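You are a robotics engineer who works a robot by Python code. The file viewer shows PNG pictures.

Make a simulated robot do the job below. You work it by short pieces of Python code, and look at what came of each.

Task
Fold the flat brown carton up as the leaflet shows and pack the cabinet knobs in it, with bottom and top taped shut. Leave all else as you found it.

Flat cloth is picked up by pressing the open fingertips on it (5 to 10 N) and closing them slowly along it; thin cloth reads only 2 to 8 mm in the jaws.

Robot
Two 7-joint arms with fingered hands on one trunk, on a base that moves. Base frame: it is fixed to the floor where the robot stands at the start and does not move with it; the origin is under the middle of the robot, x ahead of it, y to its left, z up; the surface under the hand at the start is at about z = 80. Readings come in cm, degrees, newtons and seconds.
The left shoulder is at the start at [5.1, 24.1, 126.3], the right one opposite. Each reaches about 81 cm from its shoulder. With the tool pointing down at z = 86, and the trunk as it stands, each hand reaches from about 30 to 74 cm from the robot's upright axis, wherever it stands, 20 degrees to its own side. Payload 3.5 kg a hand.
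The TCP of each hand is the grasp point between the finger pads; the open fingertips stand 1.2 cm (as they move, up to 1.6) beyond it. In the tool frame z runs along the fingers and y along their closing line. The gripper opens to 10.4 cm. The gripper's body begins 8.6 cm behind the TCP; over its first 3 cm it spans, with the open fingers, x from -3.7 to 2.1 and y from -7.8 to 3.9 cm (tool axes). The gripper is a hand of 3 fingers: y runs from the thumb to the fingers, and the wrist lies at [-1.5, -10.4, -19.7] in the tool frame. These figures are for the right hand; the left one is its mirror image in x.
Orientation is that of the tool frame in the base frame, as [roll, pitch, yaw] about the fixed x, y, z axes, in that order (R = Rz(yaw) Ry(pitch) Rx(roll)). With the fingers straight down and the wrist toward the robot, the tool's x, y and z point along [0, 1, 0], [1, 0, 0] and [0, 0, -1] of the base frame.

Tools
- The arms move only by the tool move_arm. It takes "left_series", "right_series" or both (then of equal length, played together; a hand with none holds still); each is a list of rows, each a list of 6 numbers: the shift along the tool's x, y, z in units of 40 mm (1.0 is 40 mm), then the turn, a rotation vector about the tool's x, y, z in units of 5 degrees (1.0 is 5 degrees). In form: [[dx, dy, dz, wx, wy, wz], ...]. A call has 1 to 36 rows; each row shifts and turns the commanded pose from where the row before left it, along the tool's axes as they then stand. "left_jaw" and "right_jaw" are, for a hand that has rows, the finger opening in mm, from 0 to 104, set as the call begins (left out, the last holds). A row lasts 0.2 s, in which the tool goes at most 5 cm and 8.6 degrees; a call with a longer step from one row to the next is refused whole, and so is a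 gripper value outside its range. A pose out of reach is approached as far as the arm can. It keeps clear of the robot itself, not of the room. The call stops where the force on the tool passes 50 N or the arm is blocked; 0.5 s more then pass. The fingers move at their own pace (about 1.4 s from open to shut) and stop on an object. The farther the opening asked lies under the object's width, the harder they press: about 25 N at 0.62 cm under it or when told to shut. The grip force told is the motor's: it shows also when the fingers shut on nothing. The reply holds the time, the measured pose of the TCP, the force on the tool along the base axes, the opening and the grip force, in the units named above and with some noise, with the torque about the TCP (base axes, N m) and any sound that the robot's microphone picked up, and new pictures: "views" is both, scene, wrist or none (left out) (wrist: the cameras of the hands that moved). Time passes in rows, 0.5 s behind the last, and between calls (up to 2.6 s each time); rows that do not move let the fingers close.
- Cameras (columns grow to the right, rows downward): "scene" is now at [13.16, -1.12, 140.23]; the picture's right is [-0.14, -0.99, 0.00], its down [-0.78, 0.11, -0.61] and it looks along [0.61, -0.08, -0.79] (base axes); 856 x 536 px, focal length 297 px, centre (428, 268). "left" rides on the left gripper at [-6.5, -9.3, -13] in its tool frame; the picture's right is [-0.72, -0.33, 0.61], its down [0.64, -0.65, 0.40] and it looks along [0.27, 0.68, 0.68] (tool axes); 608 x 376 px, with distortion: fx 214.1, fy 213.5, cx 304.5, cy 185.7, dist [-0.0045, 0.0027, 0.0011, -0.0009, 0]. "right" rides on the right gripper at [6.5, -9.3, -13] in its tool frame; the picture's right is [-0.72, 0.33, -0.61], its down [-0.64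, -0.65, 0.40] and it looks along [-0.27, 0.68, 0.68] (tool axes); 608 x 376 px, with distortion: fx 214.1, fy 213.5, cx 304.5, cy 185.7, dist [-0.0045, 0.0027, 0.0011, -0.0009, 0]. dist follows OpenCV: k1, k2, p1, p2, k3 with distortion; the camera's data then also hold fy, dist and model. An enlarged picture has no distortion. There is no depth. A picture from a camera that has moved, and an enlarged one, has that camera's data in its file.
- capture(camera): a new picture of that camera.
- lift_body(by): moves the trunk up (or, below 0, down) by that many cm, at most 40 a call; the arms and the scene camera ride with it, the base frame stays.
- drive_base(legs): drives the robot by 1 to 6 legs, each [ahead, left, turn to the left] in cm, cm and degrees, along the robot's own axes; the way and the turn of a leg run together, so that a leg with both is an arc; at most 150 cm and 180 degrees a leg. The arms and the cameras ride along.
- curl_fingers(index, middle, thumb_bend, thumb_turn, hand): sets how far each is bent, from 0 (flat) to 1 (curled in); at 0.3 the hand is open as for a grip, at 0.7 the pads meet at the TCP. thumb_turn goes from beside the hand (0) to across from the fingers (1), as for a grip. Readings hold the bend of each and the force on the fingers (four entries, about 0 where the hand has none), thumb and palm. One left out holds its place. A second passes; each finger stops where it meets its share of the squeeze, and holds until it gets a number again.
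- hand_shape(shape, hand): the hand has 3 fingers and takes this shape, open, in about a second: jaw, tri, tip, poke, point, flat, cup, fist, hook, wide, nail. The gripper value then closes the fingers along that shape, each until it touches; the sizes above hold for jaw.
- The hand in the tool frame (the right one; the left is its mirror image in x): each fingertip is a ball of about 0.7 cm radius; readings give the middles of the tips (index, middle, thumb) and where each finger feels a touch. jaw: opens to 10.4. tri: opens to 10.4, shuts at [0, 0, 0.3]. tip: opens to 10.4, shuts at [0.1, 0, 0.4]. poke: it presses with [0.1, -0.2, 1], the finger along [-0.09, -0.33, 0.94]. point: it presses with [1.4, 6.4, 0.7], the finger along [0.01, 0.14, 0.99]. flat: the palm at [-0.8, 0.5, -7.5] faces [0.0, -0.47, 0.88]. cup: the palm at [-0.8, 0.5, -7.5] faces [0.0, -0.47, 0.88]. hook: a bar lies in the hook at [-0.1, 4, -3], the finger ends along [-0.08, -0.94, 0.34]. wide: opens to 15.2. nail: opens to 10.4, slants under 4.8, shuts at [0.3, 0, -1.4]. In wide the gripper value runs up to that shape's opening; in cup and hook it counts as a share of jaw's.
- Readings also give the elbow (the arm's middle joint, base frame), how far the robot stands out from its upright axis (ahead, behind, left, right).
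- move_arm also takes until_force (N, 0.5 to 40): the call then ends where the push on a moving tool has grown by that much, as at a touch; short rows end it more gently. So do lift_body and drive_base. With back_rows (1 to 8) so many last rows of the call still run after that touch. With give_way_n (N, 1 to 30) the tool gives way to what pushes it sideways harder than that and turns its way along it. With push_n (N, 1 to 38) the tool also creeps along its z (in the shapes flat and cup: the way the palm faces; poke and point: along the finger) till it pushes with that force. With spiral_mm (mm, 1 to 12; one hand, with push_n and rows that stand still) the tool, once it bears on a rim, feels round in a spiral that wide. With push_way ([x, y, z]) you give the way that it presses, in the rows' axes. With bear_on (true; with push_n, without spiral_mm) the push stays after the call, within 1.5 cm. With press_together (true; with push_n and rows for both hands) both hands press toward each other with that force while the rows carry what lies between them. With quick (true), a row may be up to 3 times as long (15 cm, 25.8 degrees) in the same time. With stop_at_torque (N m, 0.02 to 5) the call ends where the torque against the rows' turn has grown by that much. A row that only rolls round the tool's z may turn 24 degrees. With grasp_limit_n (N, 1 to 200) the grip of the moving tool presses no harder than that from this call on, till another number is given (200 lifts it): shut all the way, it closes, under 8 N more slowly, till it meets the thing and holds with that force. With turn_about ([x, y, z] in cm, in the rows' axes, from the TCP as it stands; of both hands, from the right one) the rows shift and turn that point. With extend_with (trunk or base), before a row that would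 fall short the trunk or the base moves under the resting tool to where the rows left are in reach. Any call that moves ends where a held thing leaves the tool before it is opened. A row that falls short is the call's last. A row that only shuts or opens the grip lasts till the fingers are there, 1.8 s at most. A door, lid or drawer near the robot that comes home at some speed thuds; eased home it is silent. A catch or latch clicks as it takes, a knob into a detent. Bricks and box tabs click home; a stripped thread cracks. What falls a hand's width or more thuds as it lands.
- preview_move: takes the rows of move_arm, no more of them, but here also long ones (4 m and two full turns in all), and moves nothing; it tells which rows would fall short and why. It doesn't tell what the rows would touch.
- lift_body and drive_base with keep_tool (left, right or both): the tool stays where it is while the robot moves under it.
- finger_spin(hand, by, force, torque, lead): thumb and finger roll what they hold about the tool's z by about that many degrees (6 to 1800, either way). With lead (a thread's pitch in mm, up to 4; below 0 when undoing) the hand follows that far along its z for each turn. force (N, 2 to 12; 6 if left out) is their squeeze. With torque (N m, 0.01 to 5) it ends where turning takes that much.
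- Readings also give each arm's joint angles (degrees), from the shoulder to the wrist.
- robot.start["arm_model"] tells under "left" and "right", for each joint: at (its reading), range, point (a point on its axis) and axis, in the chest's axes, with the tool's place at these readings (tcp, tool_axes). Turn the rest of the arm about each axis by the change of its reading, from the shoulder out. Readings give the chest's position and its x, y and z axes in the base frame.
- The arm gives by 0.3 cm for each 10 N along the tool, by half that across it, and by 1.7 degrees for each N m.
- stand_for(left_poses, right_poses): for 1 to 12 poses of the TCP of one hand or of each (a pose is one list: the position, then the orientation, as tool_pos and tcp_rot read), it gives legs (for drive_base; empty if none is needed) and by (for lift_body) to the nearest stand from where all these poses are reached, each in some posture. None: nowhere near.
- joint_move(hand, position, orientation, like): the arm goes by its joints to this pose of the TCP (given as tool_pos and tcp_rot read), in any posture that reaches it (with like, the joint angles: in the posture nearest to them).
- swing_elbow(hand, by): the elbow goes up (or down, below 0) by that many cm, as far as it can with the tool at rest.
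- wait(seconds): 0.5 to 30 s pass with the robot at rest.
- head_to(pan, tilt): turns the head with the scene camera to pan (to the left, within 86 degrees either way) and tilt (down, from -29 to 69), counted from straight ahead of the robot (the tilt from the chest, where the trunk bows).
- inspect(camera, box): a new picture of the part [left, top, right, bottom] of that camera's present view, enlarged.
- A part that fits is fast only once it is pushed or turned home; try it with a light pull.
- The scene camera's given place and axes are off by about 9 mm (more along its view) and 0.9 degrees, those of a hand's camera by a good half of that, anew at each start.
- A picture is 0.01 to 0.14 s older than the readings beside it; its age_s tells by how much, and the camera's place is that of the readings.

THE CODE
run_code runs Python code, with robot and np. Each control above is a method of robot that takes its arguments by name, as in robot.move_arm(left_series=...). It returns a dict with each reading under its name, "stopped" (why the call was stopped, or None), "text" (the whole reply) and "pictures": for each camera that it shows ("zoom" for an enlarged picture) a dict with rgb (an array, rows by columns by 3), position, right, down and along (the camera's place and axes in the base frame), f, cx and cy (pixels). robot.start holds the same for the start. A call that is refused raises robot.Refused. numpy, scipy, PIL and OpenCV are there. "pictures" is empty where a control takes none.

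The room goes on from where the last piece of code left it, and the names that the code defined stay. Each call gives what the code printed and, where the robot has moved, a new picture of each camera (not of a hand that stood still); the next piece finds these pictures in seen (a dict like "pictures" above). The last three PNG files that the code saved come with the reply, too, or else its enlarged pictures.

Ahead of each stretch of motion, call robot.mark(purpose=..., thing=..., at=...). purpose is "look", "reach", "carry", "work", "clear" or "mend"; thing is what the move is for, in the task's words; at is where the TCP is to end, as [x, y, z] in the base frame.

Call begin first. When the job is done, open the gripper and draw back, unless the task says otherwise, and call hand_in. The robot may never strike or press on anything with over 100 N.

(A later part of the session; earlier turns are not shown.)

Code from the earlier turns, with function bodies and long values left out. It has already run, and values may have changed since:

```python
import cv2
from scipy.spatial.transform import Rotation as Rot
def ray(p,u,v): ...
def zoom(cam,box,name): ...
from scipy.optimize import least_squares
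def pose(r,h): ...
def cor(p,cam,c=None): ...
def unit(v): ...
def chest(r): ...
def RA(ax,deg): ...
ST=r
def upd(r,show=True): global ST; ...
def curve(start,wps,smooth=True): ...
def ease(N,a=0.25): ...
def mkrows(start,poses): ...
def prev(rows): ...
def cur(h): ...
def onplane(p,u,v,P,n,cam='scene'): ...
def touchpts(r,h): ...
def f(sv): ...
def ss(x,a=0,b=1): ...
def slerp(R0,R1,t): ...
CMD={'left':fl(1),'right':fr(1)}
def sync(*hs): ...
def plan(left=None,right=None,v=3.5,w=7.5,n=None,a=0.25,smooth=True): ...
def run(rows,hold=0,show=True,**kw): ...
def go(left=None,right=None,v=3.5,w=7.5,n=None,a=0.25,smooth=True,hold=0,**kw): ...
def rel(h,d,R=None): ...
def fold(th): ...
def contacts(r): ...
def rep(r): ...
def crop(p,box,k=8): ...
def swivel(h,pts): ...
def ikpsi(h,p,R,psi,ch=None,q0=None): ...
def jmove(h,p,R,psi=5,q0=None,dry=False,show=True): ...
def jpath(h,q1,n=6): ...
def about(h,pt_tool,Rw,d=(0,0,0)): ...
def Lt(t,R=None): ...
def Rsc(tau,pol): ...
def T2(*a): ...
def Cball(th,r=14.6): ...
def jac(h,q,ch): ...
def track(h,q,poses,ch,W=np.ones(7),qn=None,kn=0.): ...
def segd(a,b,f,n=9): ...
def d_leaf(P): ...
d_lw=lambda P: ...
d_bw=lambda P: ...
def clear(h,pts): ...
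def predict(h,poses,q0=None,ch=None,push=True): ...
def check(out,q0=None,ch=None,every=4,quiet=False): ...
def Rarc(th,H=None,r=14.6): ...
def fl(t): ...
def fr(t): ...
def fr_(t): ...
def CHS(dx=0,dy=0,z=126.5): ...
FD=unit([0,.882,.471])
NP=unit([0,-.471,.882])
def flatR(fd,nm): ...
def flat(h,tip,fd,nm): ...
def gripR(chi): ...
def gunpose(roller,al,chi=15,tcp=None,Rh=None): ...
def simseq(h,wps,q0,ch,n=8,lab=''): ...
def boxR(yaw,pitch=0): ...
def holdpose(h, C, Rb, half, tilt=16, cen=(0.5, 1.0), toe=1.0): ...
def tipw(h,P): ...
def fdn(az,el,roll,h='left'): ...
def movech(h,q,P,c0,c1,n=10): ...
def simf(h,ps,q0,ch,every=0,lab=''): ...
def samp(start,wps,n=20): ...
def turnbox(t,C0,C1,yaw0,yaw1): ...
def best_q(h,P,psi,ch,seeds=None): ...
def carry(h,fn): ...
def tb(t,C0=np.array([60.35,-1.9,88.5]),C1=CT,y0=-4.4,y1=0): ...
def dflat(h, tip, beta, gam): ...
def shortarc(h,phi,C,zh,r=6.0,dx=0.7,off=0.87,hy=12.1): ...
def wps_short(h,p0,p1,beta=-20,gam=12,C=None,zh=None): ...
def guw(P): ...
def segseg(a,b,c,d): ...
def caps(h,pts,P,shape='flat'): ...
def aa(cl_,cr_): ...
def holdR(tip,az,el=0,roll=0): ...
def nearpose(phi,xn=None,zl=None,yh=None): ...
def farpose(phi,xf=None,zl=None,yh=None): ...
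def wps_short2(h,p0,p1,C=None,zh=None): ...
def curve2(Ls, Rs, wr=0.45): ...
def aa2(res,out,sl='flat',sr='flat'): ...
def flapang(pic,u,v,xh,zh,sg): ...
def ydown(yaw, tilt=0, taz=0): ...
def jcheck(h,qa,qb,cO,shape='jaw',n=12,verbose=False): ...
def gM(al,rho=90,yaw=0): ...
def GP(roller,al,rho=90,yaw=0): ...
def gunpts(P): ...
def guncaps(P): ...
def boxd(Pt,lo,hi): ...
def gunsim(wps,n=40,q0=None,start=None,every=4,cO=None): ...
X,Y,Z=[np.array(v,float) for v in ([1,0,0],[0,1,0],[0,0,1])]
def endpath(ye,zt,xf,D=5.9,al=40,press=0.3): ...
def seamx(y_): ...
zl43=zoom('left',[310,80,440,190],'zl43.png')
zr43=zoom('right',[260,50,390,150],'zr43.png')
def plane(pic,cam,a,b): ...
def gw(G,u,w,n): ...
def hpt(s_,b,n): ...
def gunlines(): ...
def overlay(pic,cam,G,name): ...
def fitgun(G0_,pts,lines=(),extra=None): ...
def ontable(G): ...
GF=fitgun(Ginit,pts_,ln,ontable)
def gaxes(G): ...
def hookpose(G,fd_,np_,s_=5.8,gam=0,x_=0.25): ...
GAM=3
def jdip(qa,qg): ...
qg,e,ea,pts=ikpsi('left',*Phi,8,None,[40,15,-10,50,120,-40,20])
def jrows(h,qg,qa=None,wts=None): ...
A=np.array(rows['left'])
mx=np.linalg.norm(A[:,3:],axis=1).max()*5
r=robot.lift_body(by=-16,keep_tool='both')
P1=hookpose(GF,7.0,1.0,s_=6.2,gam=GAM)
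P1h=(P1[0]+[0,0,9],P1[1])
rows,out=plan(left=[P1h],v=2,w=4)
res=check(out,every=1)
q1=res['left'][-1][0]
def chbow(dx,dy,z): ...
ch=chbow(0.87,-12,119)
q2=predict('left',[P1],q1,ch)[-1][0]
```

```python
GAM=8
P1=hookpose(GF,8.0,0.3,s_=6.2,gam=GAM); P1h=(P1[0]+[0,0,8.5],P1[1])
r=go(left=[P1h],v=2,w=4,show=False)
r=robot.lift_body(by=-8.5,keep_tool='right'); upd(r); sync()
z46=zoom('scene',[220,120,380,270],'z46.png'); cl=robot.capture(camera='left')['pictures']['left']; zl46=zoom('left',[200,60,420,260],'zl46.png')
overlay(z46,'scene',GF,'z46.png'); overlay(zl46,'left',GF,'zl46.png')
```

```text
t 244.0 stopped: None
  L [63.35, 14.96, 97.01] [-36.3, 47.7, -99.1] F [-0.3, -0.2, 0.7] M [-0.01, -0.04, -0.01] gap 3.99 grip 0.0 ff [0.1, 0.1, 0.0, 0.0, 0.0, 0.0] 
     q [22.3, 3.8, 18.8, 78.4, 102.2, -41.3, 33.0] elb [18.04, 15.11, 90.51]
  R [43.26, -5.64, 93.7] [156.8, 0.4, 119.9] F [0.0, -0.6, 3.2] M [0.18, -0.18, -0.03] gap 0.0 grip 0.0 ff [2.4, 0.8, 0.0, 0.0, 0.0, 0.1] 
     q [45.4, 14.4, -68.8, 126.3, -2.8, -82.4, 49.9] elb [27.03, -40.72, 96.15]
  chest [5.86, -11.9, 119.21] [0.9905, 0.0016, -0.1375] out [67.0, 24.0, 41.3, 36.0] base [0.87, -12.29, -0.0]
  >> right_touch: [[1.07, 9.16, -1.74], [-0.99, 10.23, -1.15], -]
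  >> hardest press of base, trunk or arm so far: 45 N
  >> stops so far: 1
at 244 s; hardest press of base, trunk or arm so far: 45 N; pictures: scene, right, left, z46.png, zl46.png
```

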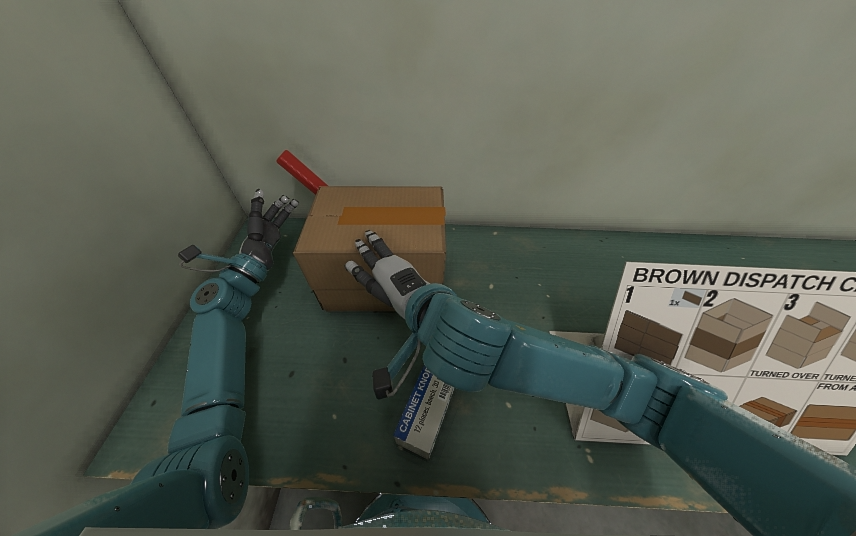

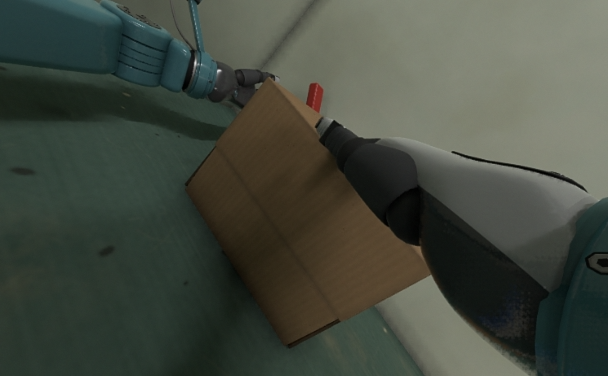

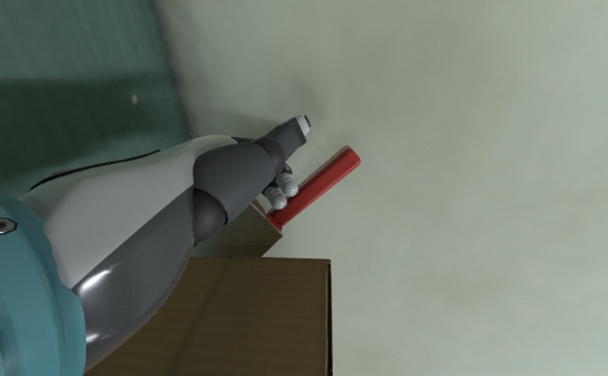

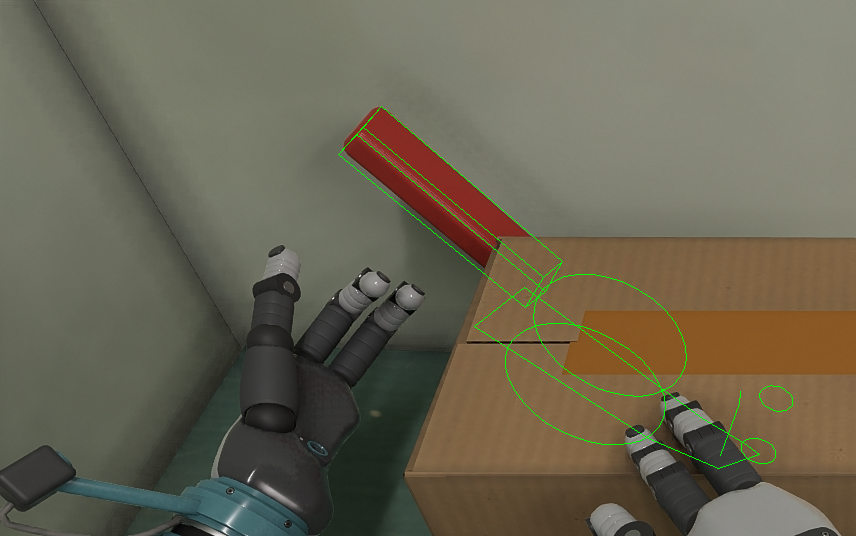

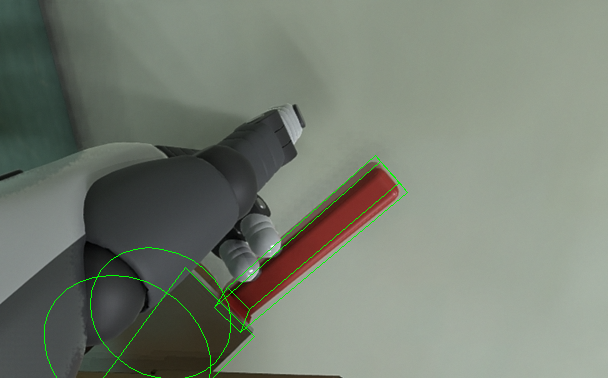

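```python
SH=5.5
rows,out=plan(left=[hookpose(GF,3,0.4,s_=5.9,gam=GAM),hookpose(GF,0.35,0.0,s_=SH,gam=GAM),hookpose(GF,0.0,-1.5,s_=SH,gam=GAM),hookpose(GF,0.0,-3.8,s_=SH,gam=GAM)],v=1.2,w=4); res=check(out,quiet=True)
r=run(rows,until_force=3)
def hinhand(G,s_=None):
    p_,R_=pose(ST,'left'); c_=R_.T@(gw(G,*hpt(SH if s_ is None else s_,0,2.8))-p_); return np.round([c_@FD,c_@NP,c_[0]],2)
print('handle fd,np,x',hinhand(GF))
if not r['stopped']:
    rows,out=plan(left=[hookpose(GF,-0.9,-4.0,s_=SH,gam=GAM)],n=3,a=0); r=run(rows,left_jaw=70)
    FT_=np.array(ST['left_fingertips']); print(FT_,ST['left_bend'],'fd,np',np.round(FT_@FD,2),np.round(FT_@NP,2))
z47=zoom('scene',[240,120,360,230],'z47.png'); zl47=zoom('left',[200,60,420,260],'zl47.png')
overlay(z47,'scene',GF,'z47.png'); overlay(zl47,'left',GF,'zl47.png')
```

```text
left min clearance {'lwall': 8.0, 'leaf': 46.8, 'bwall': 19.7, 'bench': 2.2} max err 0.0 0.0
t 249.3 stopped: None
  L [70.94, 10.91, 98.37] [-36.2, 48.2, -99.0] F [0.9, 0.6, -0.2] M [-0.01, -0.01, -0.01] gap 3.97 grip 0.0 ff [0.0, 0.3, 0.0, 0.0, 0.0, 0.0] 
     q [37.5, 1.4, 15.9, 59.9, 103.1, -38.1, 24.1] elb [25.18, 13.76, 94.16]
  R [43.17, -5.69, 93.4] [156.9, 0.3, 119.9] F [0.6, 0.1, 2.3] M [0.1, -0.17, -0.01] gap 0.0 grip 0.0 ff [1.0, 1.4, 0.0, 0.0, 0.1, 0.0] 
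     q [45.2, 14.5, -69.0, 126.1, -3.1, -82.2, 50.0] elb [26.76, -41.09, 95.93]
  chest [5.89, -11.91, 119.2] [0.9904, 0.0016, -0.1379] out [74.8, 24.0, 37.7, 36.0] base [0.87, -12.29, -0.0]
  >> right_touch: [[1.15, 9.38, -1.93], [-1.15, 10.42, -1.47], -]
  >> left joints allow a turn about the tool's z of: [40.0, -70.0]
  >> hardest press of base, trunk or arm so far: 45 N
  >> stops so far: 1
handle fd,np,x [ 0.15 -3.79  0.09]
t 250.4 stopped: None
  L [71.74, 10.91, 98.45] [-36.1, 48.1, -99.0] F [-0.2, -0.4, 0.7] M [0.0, -0.03, -0.05] gap 2.38 grip 6.3 ff [0.1, 0.5, 0.0, 0.0, 0.1, 0.0] 
     q [39.7, 1.3, 16.5, 56.6, 103.7, -38.5, 22.2] elb [25.95, 13.41, 94.79]
  R [43.16, -5.68, 93.42] [157.3, 0.4, 119.9] F [-0.5, -1.2, 0.5] M [0.04, -0.05, 0.01] gap 9.59 grip 0.1 ff [0.5, 0.7, 0.1, 0.0, 0.0, 0.1] 
     q [45.2, 14.4, -69.0, 126.0, -2.8, -82.4, 50.0] elb [26.76, -41.09, 95.93]
  chest [5.9, -11.9, 119.2] [0.9904, 0.0016, -0.1379] out [75.2, 24.0, 37.7, 36.0] base [0.87, -12.29, -0.0]
  >> left_touch: [-, [1.01, 1.0, -2.74], -]
  >> right_touch: [[1.17, 9.41, -2.15], [-1.1, 10.55, -1.61], -]
  >> left joints allow a turn about the tool's z of: [30.0, -70.0]
  >> hardest press of base, trunk or arm so far: 45 N
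  >> stops so far: 1
[[-0.72  1.48 -2.89]
 [ 0.99  1.59 -2.36]
 [-4.43  5.13 -4.28]] [0.78, 0.76, 0.78, 0.13] fd,np [-0.06  0.29  2.51] [-3.25 -2.83 -6.19]
at 250 s; hardest press of base, trunk or arm so far: 45 N; pictures: scene, right, left, z47.png, zl47.png
```

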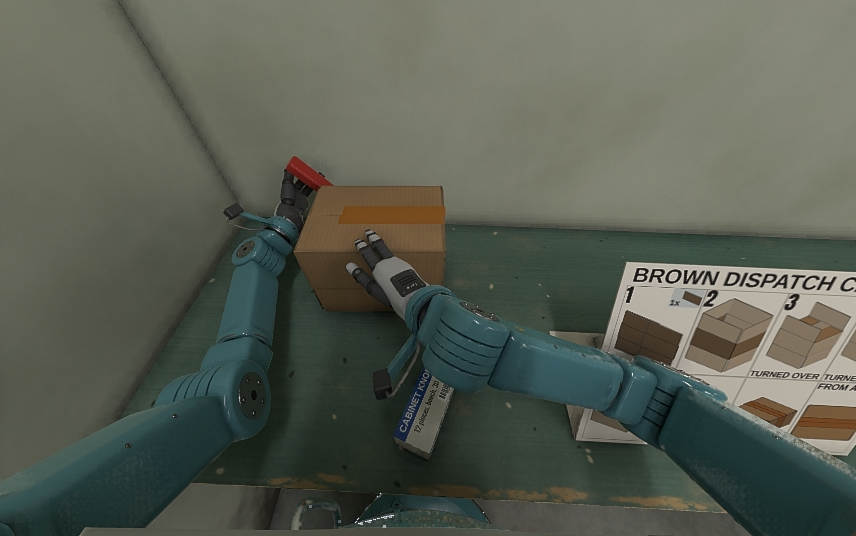

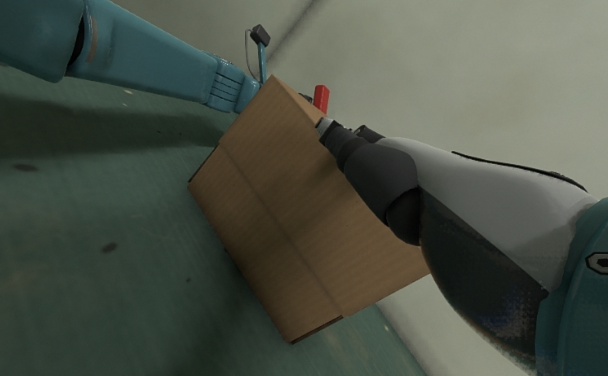

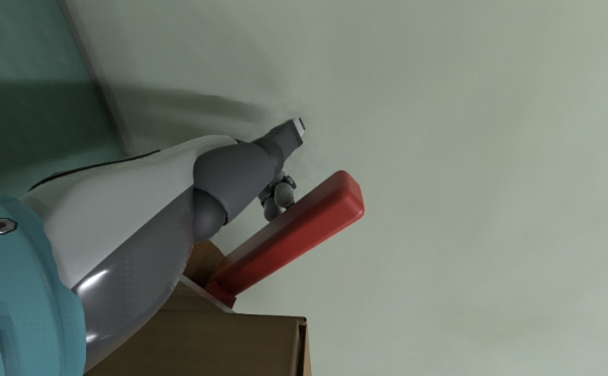

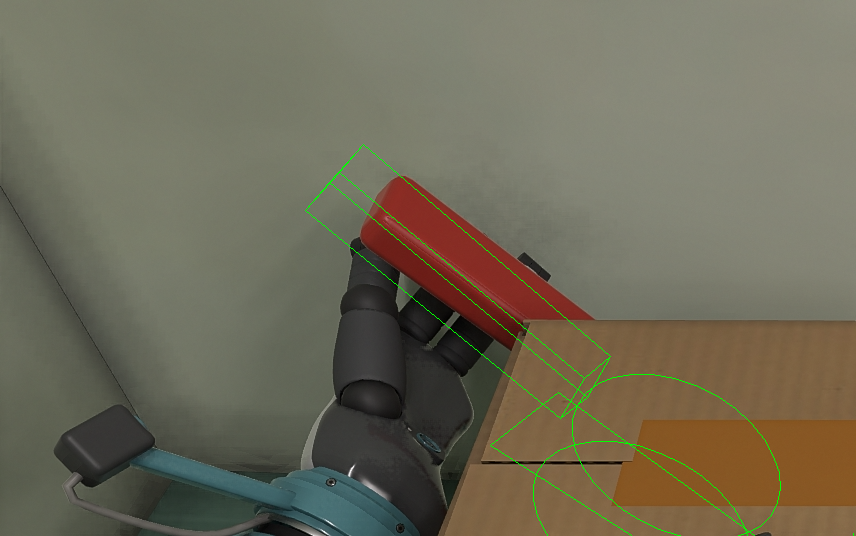

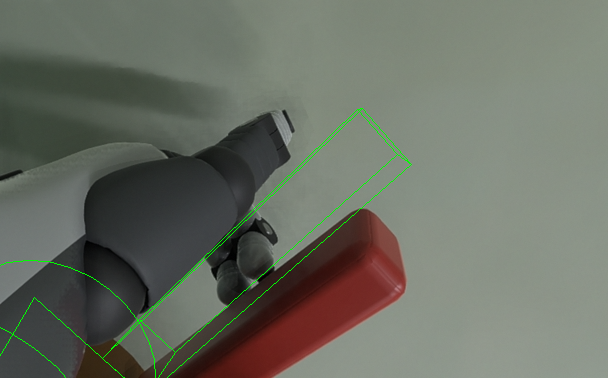

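```python
zl48=zoom('left',[170,130,390,340],'zl48.png'); z48=zoom('scene',[265,140,345,210],'z48.png'); zr48=zoom('right',[270,60,370,140],'zr48.png')
```

```text
at 250 s; hardest press of base, trunk or arm so far: 45 N; pictures: zl48.png, z48.png, zr48.png
```

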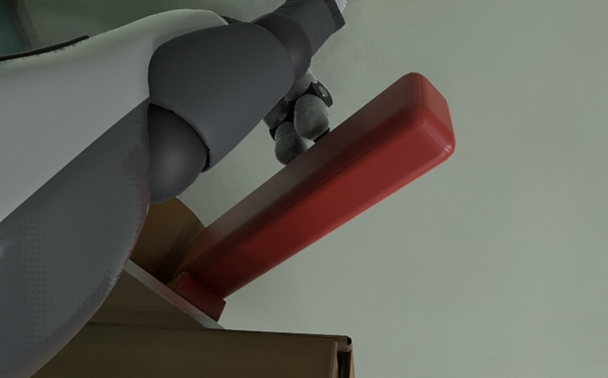

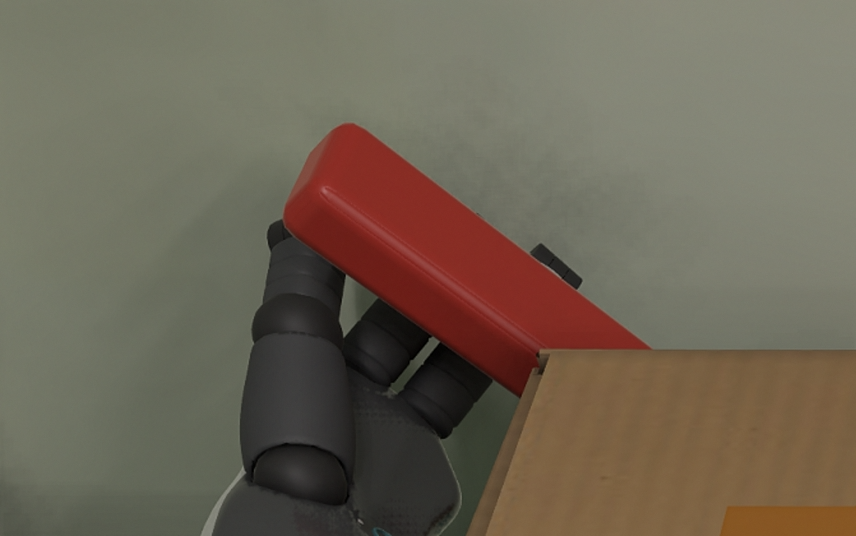

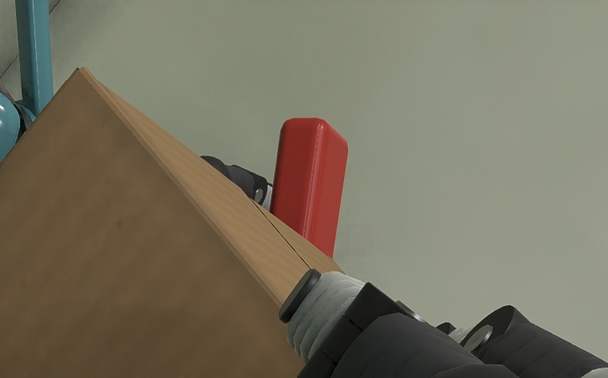

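```python
def redmask(pic):
    a=np.asarray(pic['rgb']).astype(float); a=cv2.GaussianBlur(a,(3,3),0); return (a[...,0]>1.9*a[...,1])&(a[...,0]>1.9*a[...,2])&(a[...,0]>35),a
def handle_edge(pic,nmax=70,box=None):
    m,a=redmask(pic); m=cv2.morphologyEx(m.astype('uint8'),cv2.MORPH_OPEN,np.ones((3,3)))
    if box is not None: mm=np.zeros_like(m); mm[box[1]:box[3],box[0]:box[2]]=1; m=m*mm
    cs,_=cv2.findContours(m,cv2.RETR_EXTERNAL,cv2.CHAIN_APPROX_NONE); c=max(cs,key=cv2.contourArea)[:,0,:].astype(float)
    H_,W_=m.shape; o=[]; red=a[...,0]-a[...,1]
    for i in range(len(c)):
        t=c[(i+4)%len(c)]-c[i-4]; 
        if np.linalg.norm(t)<1: continue
        n_=np.array([-t[1],t[0]])/np.linalg.norm(t); q_=c[i]+n_*3
        if not(6<q_[0]<W_-7 and 6<q_[1]<H_-7 and 6<c[i][0]<W_-7 and 6<c[i][1]<H_-7): continue
        if m[int(q_[1]),int(q_[0])]: n_=-n_
        q_=c[i]+n_*5; b=a[int(round(q_[1])),int(round(q_[0]))]
        if b[1]>=b[0]-2 and b[1]>b[2]+3 and b[1]>55:   # wall or bench behind it
            ts=np.linspace(-3,4,29); v=np.array([cv2.getRectSubPix(red.astype('float32'),(1,1),tuple(map(float,c[i]+n_*x)))[0,0] for x in ts]); h_=(v[0]+v[-1])/2; k=np.argmax(v<h_)
            o.append(c[i]+n_*ts[k])
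    o=np.array(o); return o[np.linspace(0,len(o)-1,min(nmax,len(o))).astype(int)] if len(o) else o
HD=[12.9,1.0,1.45,0.45]
def hres(G,O,D,hd=None):
    L_,hb,hn,rr=HD if hd is None else hd; a_,b_,n_=gaxes(G); M=np.array([a_,b_,n_]); c_=gw(G,*hpt(L_/2,0,2.8)); o=M@(O-c_); d=D@M.T; e=np.array([L_/2,hb,hn])-rr
    t0=-(d@o); lo=t0-9; hi=t0+9
    def sd(t):
        q_=np.abs(o+d*t[:,None])-e; return np.linalg.norm(np.maximum(q_,0),axis=1)+np.minimum(q_.max(1),0)-rr
    for _ in range(40):
        m1=lo+(hi-lo)*.382; m2=lo+(hi-lo)*.618; k=sd(m1)<sd(m2); hi=np.where(k,m2,hi); lo=np.where(k,lo,m1)
    return sd((lo+hi)/2)
def rays(pic,cam,uv):
    pc=cor(pic,cam); R_=[ray(pc,u,v) for u,v in uv]; return R_[0][0],np.array([unit(x[1]) for x in R_])
def fit2(G0_,views,pts=(),dims=False,extra=None,wp=2.0):
    V=[rays(p_,c_,handle_edge(p_,box=bx)) for p_,c_,bx in views]; PP=[(rays(p_,c_,[uv]),m) for p_,c_,uv,m in pts]; c0=gw(G0_,*hpt(6,0,2.8))
    def mk(x): Rr_=Rot.from_rotvec(x[3:6]).as_matrix(); return (c0+x[:3]+Rr_@(G0_[0]-c0),Rr_@G0_[1])
    def res(x):
        G=mk(x); hd=np.array(HD)+np.r_[0,x[6:9]] if dims else None; o=[hres(G,O,D,hd) for O,D in V]
        for (O,D),m in PP: v=gw(G,*m)-O; o.append(wp*(v-D[0]*(v@D[0])))
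        if extra: o.append(np.array(extra(G)))
        o.append(x[:6]*0.02); return np.concatenate(o)
    so=least_squares(res,np.zeros(9 if dims else 6),loss='soft_l1',f_scale=0.15,diff_step=None,x_scale=[1,1,1,.1,.1,.1]+[.3]*(3 if dims else 0)); G=mk(so.x)
    print('n',[len(v[1]) for v in V],'rms',[round(float(np.sqrt((hres(G,O,D,np.array(HD)+np.r_[0,so.x[6:9]] if dims else None)**2).mean())),2) for O,D in V],'dims',np.round(np.array(HD)+np.r_[0,so.x[6:9]],2) if dims else '')
    return G
def gprint(G):
    a_,b_,n_=gaxes(G); print('a',np.round(a_,2),'n',np.round(n_,2),{nm:np.round(gw(G,*m),1).tolist() for nm,m in dict(roller=(0,0,3),roll0=(11,5.05,.5),roll1=(11,5.05,5.5),hbase=hpt(0,0,2.8),hend=hpt(12.9,0,2.8),plateB=(18.11,.34,0),plateT=(.84,3.23,0)).items()})
Gold=fit2(GF,[(zl43,'left',None),(zr43,'right',None),(zl46,'left',None),(z46,'scene',None)],[(zl43,'left',(268,127),(18.67,5.91,0)),(zl43,'left',(211,219),(18.11,.34,0))],dims=True); gprint(Gold)
Gn=fit2((GF[0]+[-1.5,-1.5,0],GF[1]),[(zl48,'left',None),(z48,'scene',None),(zr48,'right',None)],dims=True); gprint(Gn); print(hinhand(Gn))
overlay(zl48,'left',Gn,'a.png'); overlay(z48,'scene',Gn,'b.png')
```

```text
n [70, 70, 70, 70] rms [0.1, 0.03, 0.08, 0.08] dims [12.9   0.87  1.53 -0.44]
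a [0.1  0.65 0.75] n [ 0.99 -0.15 -0.  ] {'roller': [68.8, -3.2, 81.1], 'roll0': [68.1, 8.4, 85.2], 'roll1': [73.0, 7.6, 85.2], 'hbase': [70.7, 10.1, 91.7], 'hend': [71.9, 18.5, 101.4], 'plateB': [67.8, 10.2, 93.6], 'plateT': [66.3, 0.0, 79.4]}
n [70, 70, 70] rms [0.05, 0.03, 0.02] dims [12.9   1.08  1.82  0.63]
a [-0.04  0.65  0.76] n [ 1.    0.07 -0.  ] {'roller': [71.0, -5.7, 81.0], 'roll0': [67.8, 5.5, 85.3], 'roll1': [72.7, 5.8, 85.2], 'hbase': [69.9, 7.7, 91.7], 'hend': [69.5, 16.0, 101.5], 'plateB': [67.2, 7.1, 93.6], 'plateT': [67.8, -3.0, 79.4]}
[-1.77 -1.99  1.91]
at 250 s; hardest press of base, trunk or arm so far: 45 N; pictures: a.png, b.png
```

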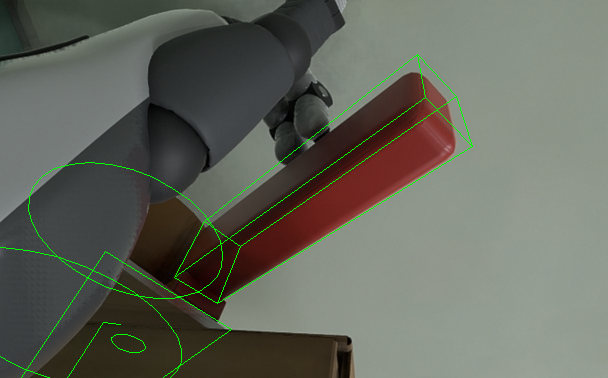

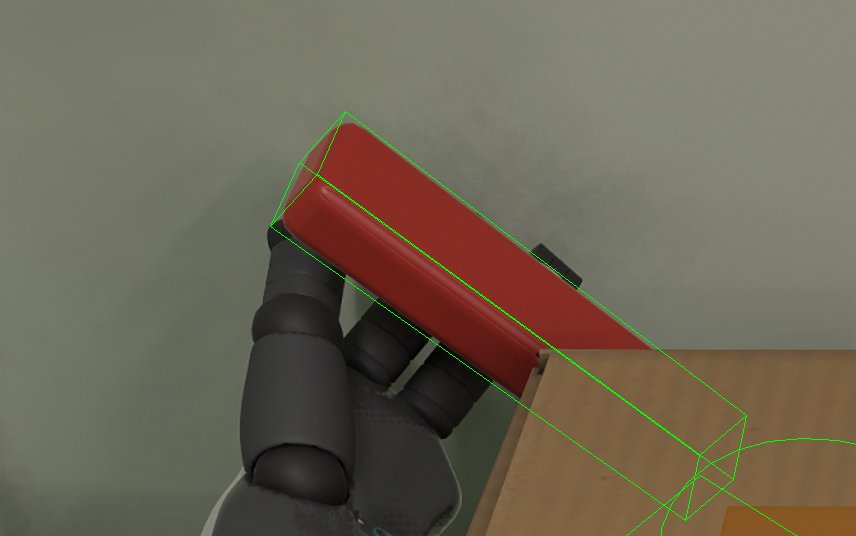

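```python
HD=[12.9,1.08,1.72,0.6]; HW,HN0,HN1=1.08,1.08,4.52
Gn=fit2(Gn,[(zl48,'left',None),(z48,'scene',None),(zr48,'right',None)]); gprint(Gn)
def handpt(P,fd_,np_,td_): return P[0]+P[1]@(FD*fd_+NP*np_+np.array([-td_,0,0]))
for gam,s_ in ((0,6),(-5,6),(-5,6.8)):
    P=hookpose(Gn,-1.6,-4.7,s_=s_,gam=gam); print(gam,s_,'tcp',np.round(P[0],1),'wrist',np.round(P[0]+P[1]@[1.5,-10.4,-19.7],1),'palm edge',np.round(handpt(P,-3,-6.5,-2.8),1),'heel',np.round(handpt(P,-8,-6.5,-2.8),1),'cuff',np.round(handpt(P,-12,-7,-3.5),1),'knuckle',np.round(handpt(P,4.7,-3,0),1))
    simf('left',samp(CMD['left'],[P],5),ST['left_joint angles'],chest(ST))
print(np.round(handpt(pose(ST,'left'),4.7,-3,0),1))
```

```text
n [70, 70, 70] rms [0.05, 0.03, 0.03] dims 
a [-0.04  0.65  0.76] n [1.   0.04 0.02] {'roller': [70.8, -5.8, 81.1], 'roll0': [67.8, 5.5, 85.2], 'roll1': [72.8, 5.7, 85.3], 'hbase': [69.9, 7.6, 91.7], 'hend': [69.4, 16.0, 101.5], 'plateB': [67.1, 7.2, 93.6], 'plateT': [67.8, -3.0, 79.4]}
0 6 tcp [71.3  8.2 99.6] wrist [52.7 15.9 89.9] palm edge [68.3 11.2 93.1] heel [63.3 11.  93.1] cuff [59.4 10.7 92.1] knuckle [76.  10.6 97.7]
     l [71.3  8.2 99.6] [ 38   0   9  58 125 -32   1] psi -6 elb [25.2 12.5 94.1] wr [52.7 15.9 89.9] {'benc': 3.7} 
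-5 6 tcp [70.9  8.1 99.6] wrist [53.5 17.1 89. ] palm edge [68.5 11.3 93.1] heel [63.5 11.4 92.7] cuff [59.6 11.4 91.5] knuckle [75.8 10.2 98. ]
     l [70.9  8.1 99.6] [ 40   1  10  52 128 -40  -2] psi -5 elb [26.3 13.2 95. ] wr [53.4 17.1 89. ] {'benc': 2.8} 
-5 6.8 tcp [ 70.9   8.6 100.2] wrist [53.4 17.6 89.6] palm edge [68.5 11.8 93.7] heel [63.5 11.9 93.3] cuff [59.6 11.9 92.1] knuckle [75.8 10.7 98.7]
     l [ 70.9   8.6 100.2] [ 40   2   9  53 127 -39  -1] psi -4 elb [26.2 13.6 94.9] wr [53.4 17.6 89.6] {'benc': 3.4} 
[76.3 12.9 96. ]
at 250 s; hardest press of base, trunk or arm so far: 45 N; pictures: none, as the robot has not moved
```

```python
def fstate(h='left'):
    F_=np.array(ST[h+'_fingertips']); print('bend',ST[h+'_bend'],'fd',np.round(F_@FD,1),'np',np.round(F_@NP,1),'x',F_[:,0],'ff',ST[h+'_finger forces'])
    t=ST.get(h+'_touch'); 
    if t: print('  touch fd,np,x',[None if x is None else [round(float(np.array(x)@FD),1),round(float(np.array(x)@NP),1),x[0]] for x in t])
r=robot.curl_fingers(index=0.48,middle=0.48,thumb_bend=0.7,thumb_turn=0.0,hand='left'); upd(r,False); fstate(); print(r['left_ft_force'],r['stands out'])
zl49=zoom('left',[170,130,390,340],'zl49.png'); z49=zoom('scene',[265,140,345,210],'z49.png'); zr49=zoom('right',[270,60,370,140],'zr49.png')
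Gn=fit2(Gn,[(zl49,'left',None),(z49,'scene',None),(zr49,'right',None)]); gprint(Gn); print(hinhand(Gn))
```

```text
bend [0.73, 0.55, 0.84, 0.09] fd [ 0.8  2.6 -0.4] np [-2.1 -2.2 -6. ] x [-0.72  1.01 -8.24] ff [0.0, 0.0, 0.0, 0.0, 0.0, 0.1]
[0.1, 0.2, 0.9] [75.4, 24.0, 37.7, 36.0]
n [70, 70, 70] rms [0.16, 0.04, 0.02] dims 
a [-0.05  0.65  0.76] n [ 0.99  0.11 -0.03] {'roller': [71.4, -5.6, 81.0], 'roll0': [67.8, 5.4, 85.2], 'roll1': [72.7, 6.0, 85.1], 'hbase': [70.0, 7.8, 91.6], 'hend': [69.3, 16.2, 101.4], 'plateB': [67.3, 7.1, 93.6], 'plateT': [68.1, -3.1, 79.4]}
[-1.78 -2.15  1.93]
at 252 s; hardest press of base, trunk or arm so far: 45 N; pictures: scene, right, left, zl49.png, z49.png, zr49.png
```

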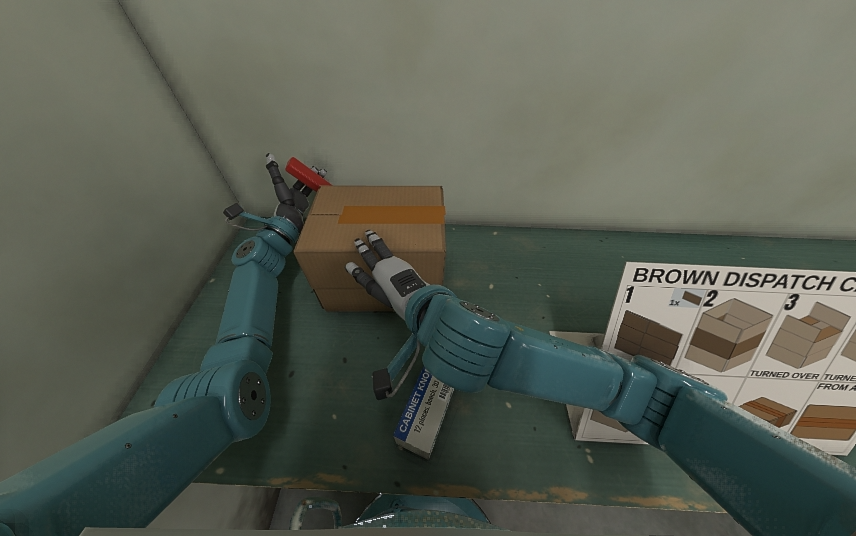

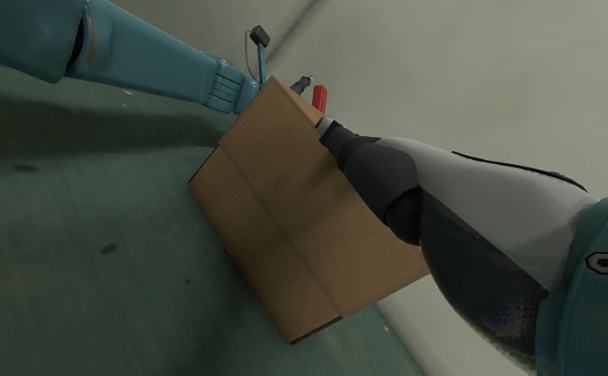

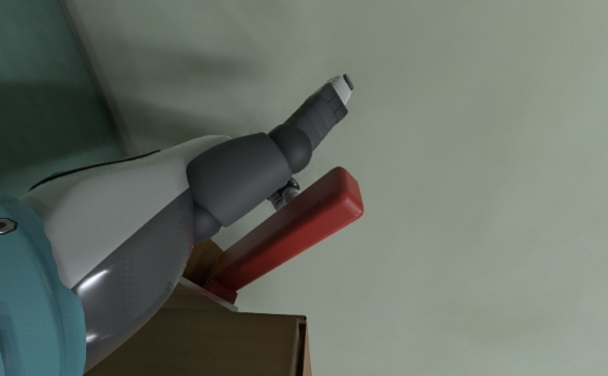

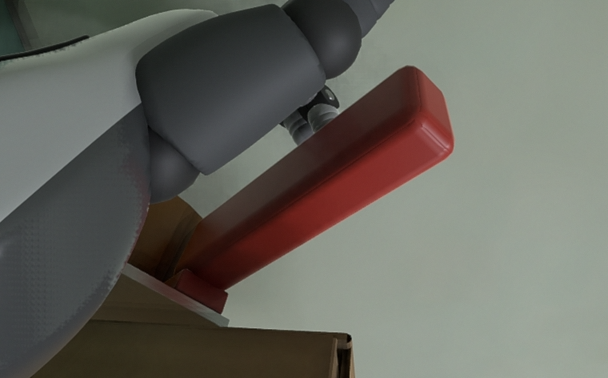

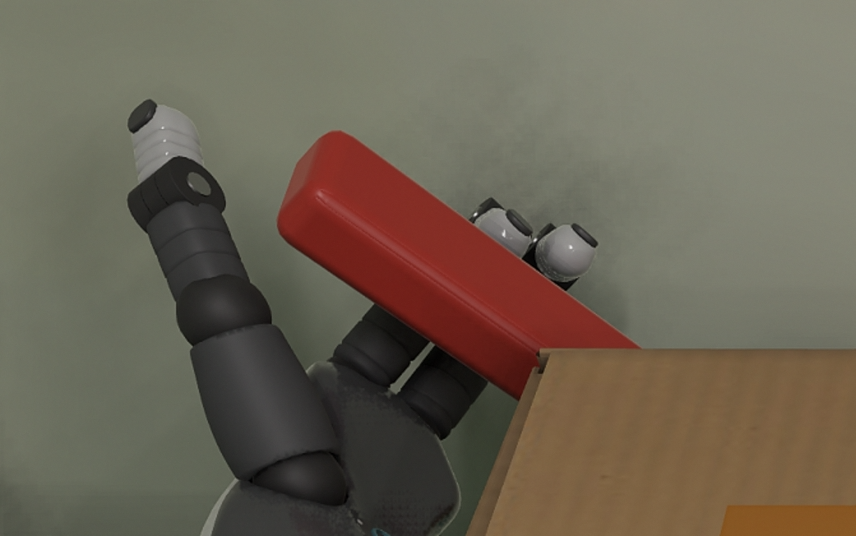

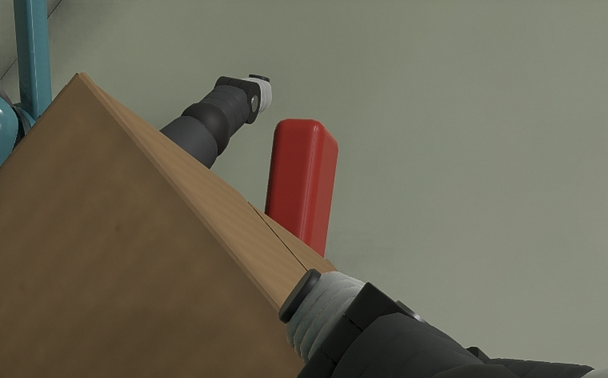

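```python
r=robot.wait(seconds=0.5); upd(r,False); fstate(); sync('left')
SH=6.4; Gn=(Gn[0],Gn[1])
P=hookpose(Gn,-1.7,-4.7,s_=SH,gam=-7)
if min(np.array(ST['left_fingertips'])[:2]@FD)>1.2:
    rows,out=plan(left=[P],v=0.7,w=3); r=run(rows,until_force=2.5); fstate(); print(hinhand(Gn))
zl50=zoom('left',[170,100,390,320],'zl50.png'); z50=zoom('scene',[265,135,345,205],'z50.png'); zr50=zoom('right',[270,60,370,140],'zr50.png')
```

```text
bend [0.72, 0.55, 0.77, 0.09] fd [ 1.   2.6 -1.4] np [-1.5 -1.6 -6.1] x [-0.58  1.04 -9.02] ff [0.0, 0.0, 0.0, 0.0, 0.0, 0.1]
at 252 s; hardest press of base, trunk or arm so far: 45 N; pictures: scene, left, zl50.png, z50.png, zr50.png
```

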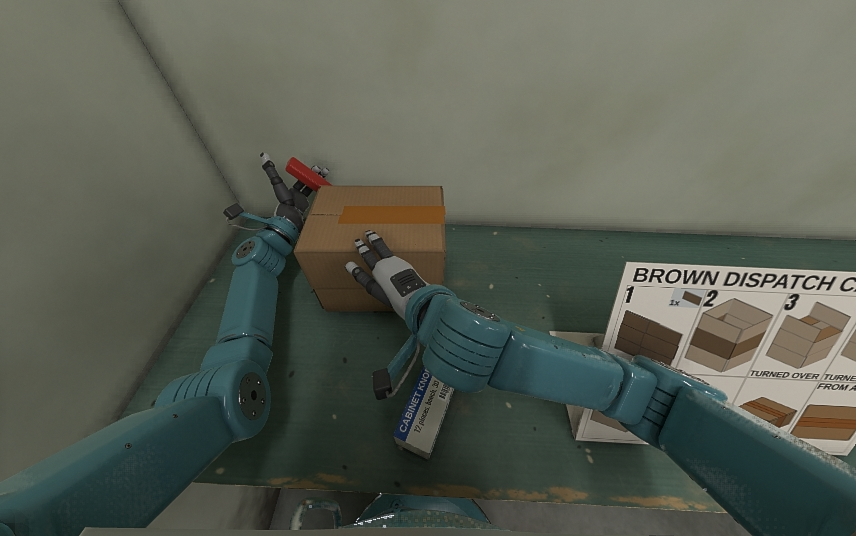

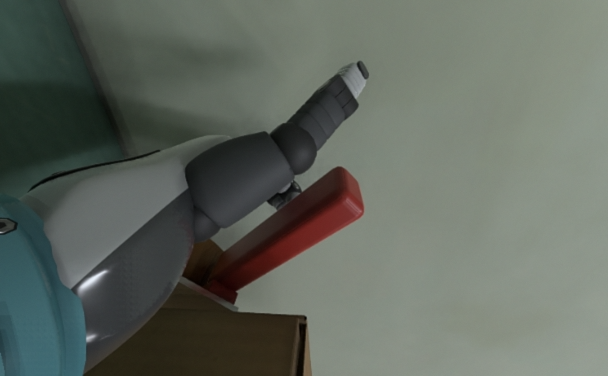

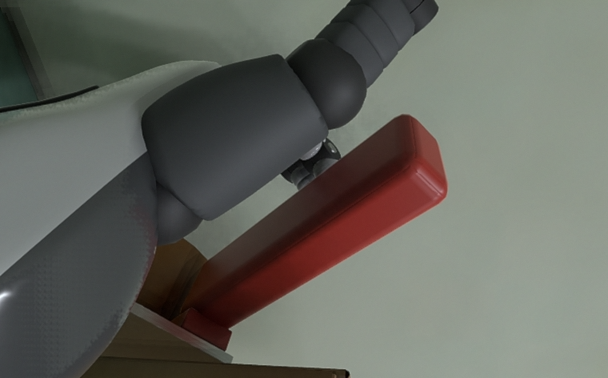

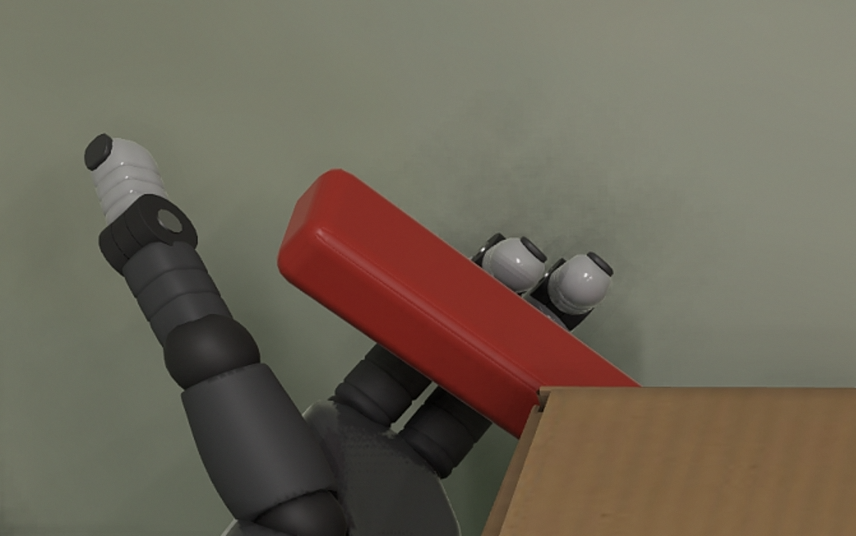

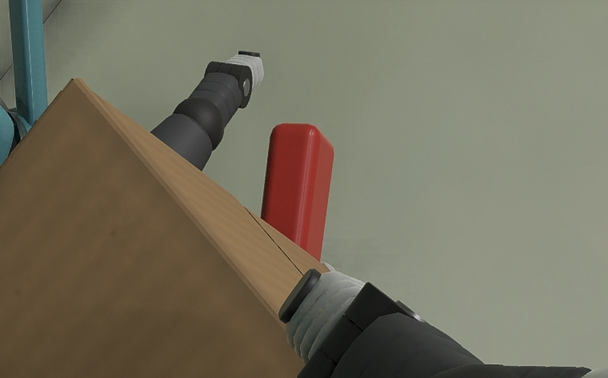

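```python
rows,out=plan(left=[hookpose(Gn,-2.1,-3.0,s_=6.9,gam=-2),hookpose(Gn,-2.0,-4.8,s_=SH,gam=-6)],v=0.7,w=3); r=run(rows,until_force=2.5); fstate(); print(hinhand(Gn))
zl50=zoom('left',[170,100,390,320],'zl50.png'); z50=zoom('scene',[265,135,345,205],'z50.png'); zr50=zoom('right',[270,60,370,140],'zr50.png')
Gm=fit2(Gn,[(zl50,'left',None),(z50,'scene',None),(zr50,'right',None)]); gprint(Gm); print(hinhand(Gm))
```

```text
t 254.8 stopped: None
  L [71.65, 8.32, 100.0] [-23.9, 49.3, -84.6] F [0.1, -0.1, -0.3] M [0.0, 0.03, -0.02] gap 10.57 grip 0.2 ff [0.0, 0.1, 0.1, 0.0, 0.1, 0.0] 
     q [39.8, -1.8, 13.2, 54.3, 123.2, -35.5, -1.3] elb [26.15, 11.58, 94.85]
  R [43.14, -5.69, 93.46] [156.9, 0.5, 120.0] F [0.7, -0.3, 2.8] M [0.1, -0.19, -0.02] gap 9.57 grip 0.1 ff [0.3, 2.6, 0.0, 0.0, 0.0, 0.0] 
     q [45.2, 14.5, -69.0, 126.1, -3.1, -82.2, 50.0] elb [26.76, -41.09, 95.93]
  chest [5.87, -11.9, 119.23] [0.9905, 0.0016, -0.1375] out [75.7, 24.0, 33.8, 36.0] base [0.87, -12.29, -0.0]
  >> right_touch: [[1.22, 9.34, -1.97], [-1.1, 10.41, -1.46], -]
  >> left joints allow a turn about the tool's z of: [20.0, -80.0]
  >> hardest press of base, trunk or arm so far: 45 N
  >> stops so far: 1
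bend [0.48, 0.48, 0.34, 0.09] fd [ 3.4  3.4 -2.7] np [-1.4 -1.3 -6.3] x [-0.58  1.1  -9.89] ff [0.0, 0.1, 0.1, 0.0, 0.1, 0.0]
[-2.04 -5.05  0.23]
n [70, 70, 70] rms [0.07, 0.05, 0.04] dims 
a [-0.09  0.65  0.76] n [ 0.98  0.18 -0.04] {'roller': [72.4, -6.1, 81.0], 'roll0': [68.1, 4.7, 85.3], 'roll1': [73.0, 5.6, 85.1], 'hbase': [70.3, 7.2, 91.6], 'hend': [69.2, 15.5, 101.4], 'plateB': [67.6, 6.4, 93.6], 'plateT': [68.9, -3.8, 79.4]}
[-1.99 -4.6   0.62]
at 255 s; hardest press of base, trunk or arm so far: 45 N; pictures: scene, right, left, zl50.png, z50.png, zr50.png
```

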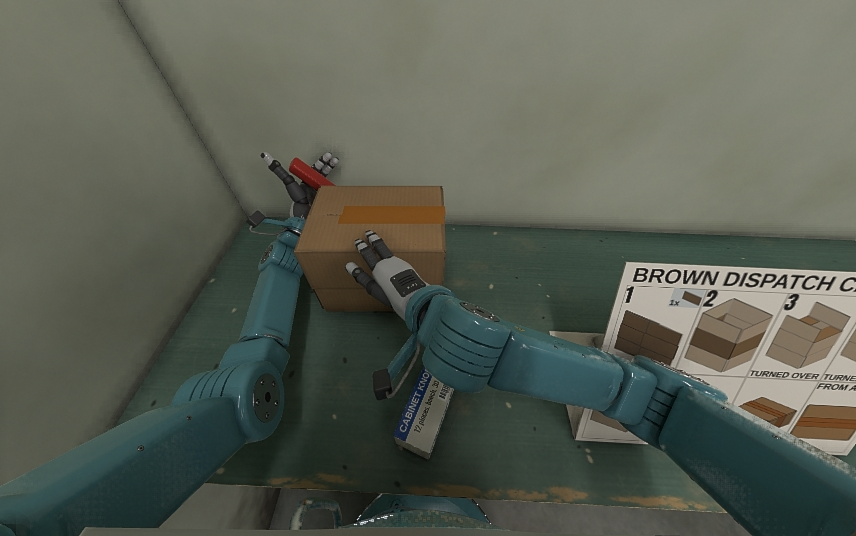

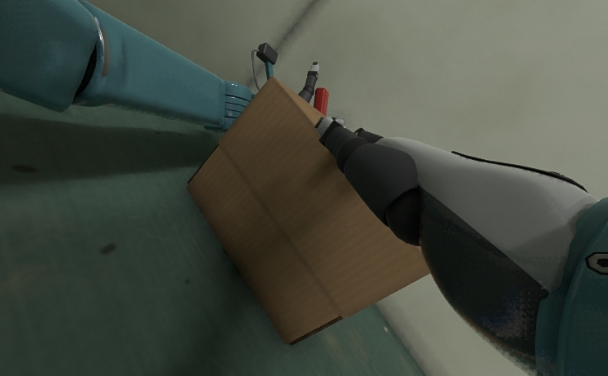

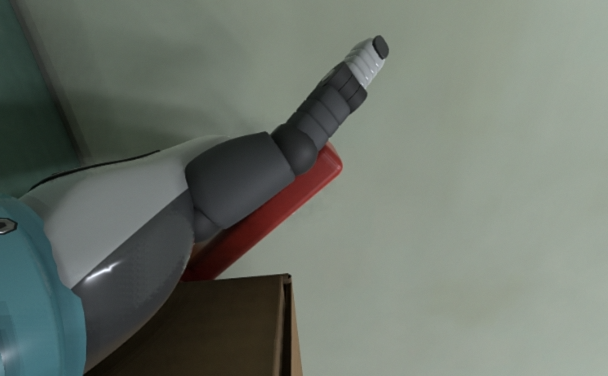

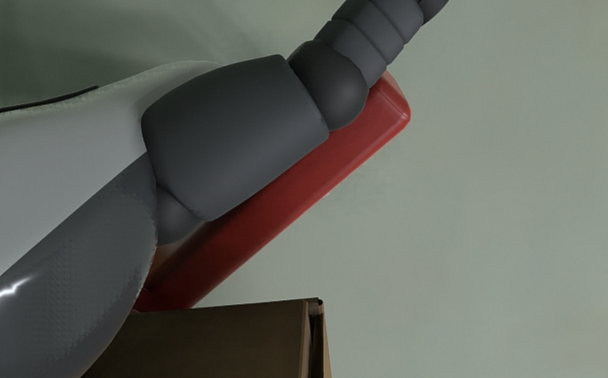

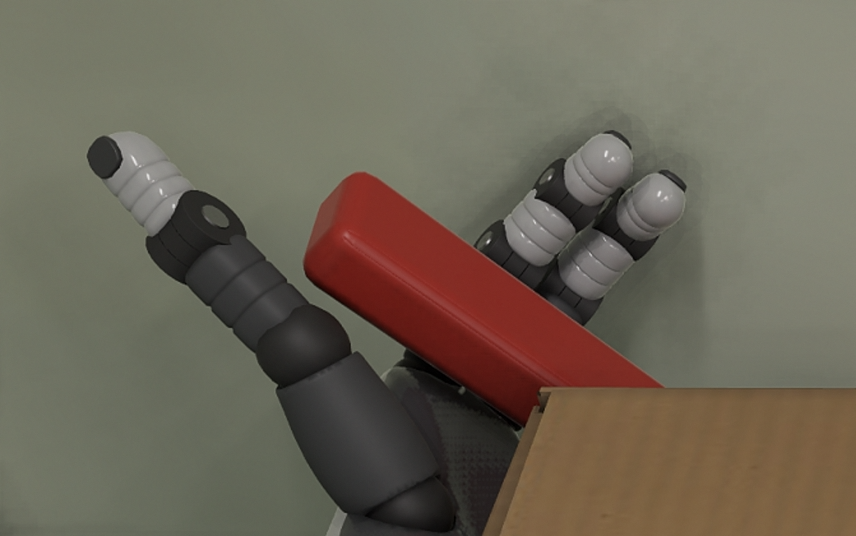

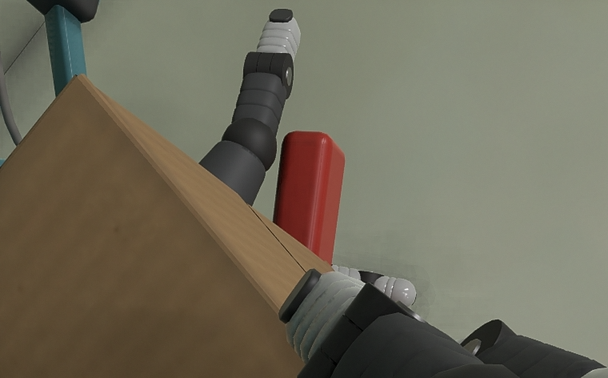

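```python
r=robot.curl_fingers(index=1.0,middle=1.0,hand='left'); upd(r,False); fstate(); print(r['left_ft_force'],r['left_moment'])
r=robot.wait(seconds=1.5); upd(r); fstate()
zl51=zoom('left',[170,100,390,320],'zl51.png'); z51=zoom('scene',[265,135,345,205],'z51.png'); zr51=zoom('right',[270,60,370,140],'zr51.png')
Gm=fit2(Gm,[(zl51,'left',None),(z51,'scene',None),(zr51,'right',None)]); gprint(Gm); print(hinhand(Gm))
```

```text
bend [0.8, 0.81, 0.35, 0.05] fd [-1.7 -1.7 -2.9] np [-0.6 -1.2 -6.7] x [ -0.35   1.01 -10.04] ff [0.4, 0.1, 0.0, 0.0, 0.0, 0.1]
  touch fd,np,x [[-1.1, -5.6, -1.01], None, None]
[-0.1, 0.8, 0.2] [-0.03, 0.0, -0.04]
t 257.8 stopped: None
  L [71.78, 8.33, 100.11] [-24.2, 49.1, -84.7] F [-0.8, -0.4, 3.4] M [-0.17, 0.11, -0.01] gap 10.55 grip 3.0 ff [0.1, 4.9, 0.1, 0.1, 2.4, 0.1] 
     q [39.7, -1.8, 13.1, 54.6, 123.1, -35.2, -0.9] elb [26.04, 11.76, 94.73]
  R [43.11, -5.71, 93.45] [157.0, 0.4, 119.8] F [-0.6, -0.3, 2.4] M [0.08, -0.19, -0.01] gap 0.0 grip 0.0 ff [0.4, 2.0, 0.0, 0.0, 0.0, 0.0] 
     q [45.2, 14.5, -69.0, 126.1, -3.0, -82.3, 50.0] elb [26.76, -41.09, 95.93]
  chest [5.84, -11.92, 119.23] [0.9905, 0.0016, -0.1372] out [72.6, 24.0, 33.8, 36.0] base [0.87, -12.29, -0.0]
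  >> left_mean force: [-0.17, -0.44, 0.83]
  >> left_touch: [-, [0.99, -1.37, -5.03], [-5.12, -1.94, -7.61]]
  >> right_mean force: [0.21, -0.04, 2.53]
  >> right_touch: [[1.19, 9.42, -1.9], [-1.09, 10.42, -1.46], -]
  >> hardest press of base, trunk or arm so far: 45 N
  >> stops so far: 1
bend [0.81, 0.93, 0.35, 0.0] fd [-2.2 -3.6 -3.1] np [-0.7 -3.2 -7.7] x [ -0.24   0.94 -10.05] ff [0.1, 4.9, 0.1, 0.1, 2.4, 0.1]
  touch fd,np,x [None, [-3.6, -3.8, 0.99], [-5.3, -5.8, -5.12]]
n [70, 70, 70] rms [0.07, 0.05, 0.05] dims 
a [-0.18  0.66  0.73] n [ 0.96  0.26 -0.  ] {'roller': [74.0, -5.7, 81.6], 'roll0': [68.5, 4.8, 85.3], 'roll1': [73.4, 6.1, 85.3], 'hbase': [70.2, 7.6, 91.7], 'hend': [67.9, 16.1, 101.1], 'plateB': [67.5, 6.6, 93.6], 'plateT': [70.3, -3.8, 79.8]}
[-2.76 -5.1   0.38]
at 258 s; hardest press of base, trunk or arm so far: 45 N; pictures: scene, right, zl51.png, z51.png, zr51.png
```

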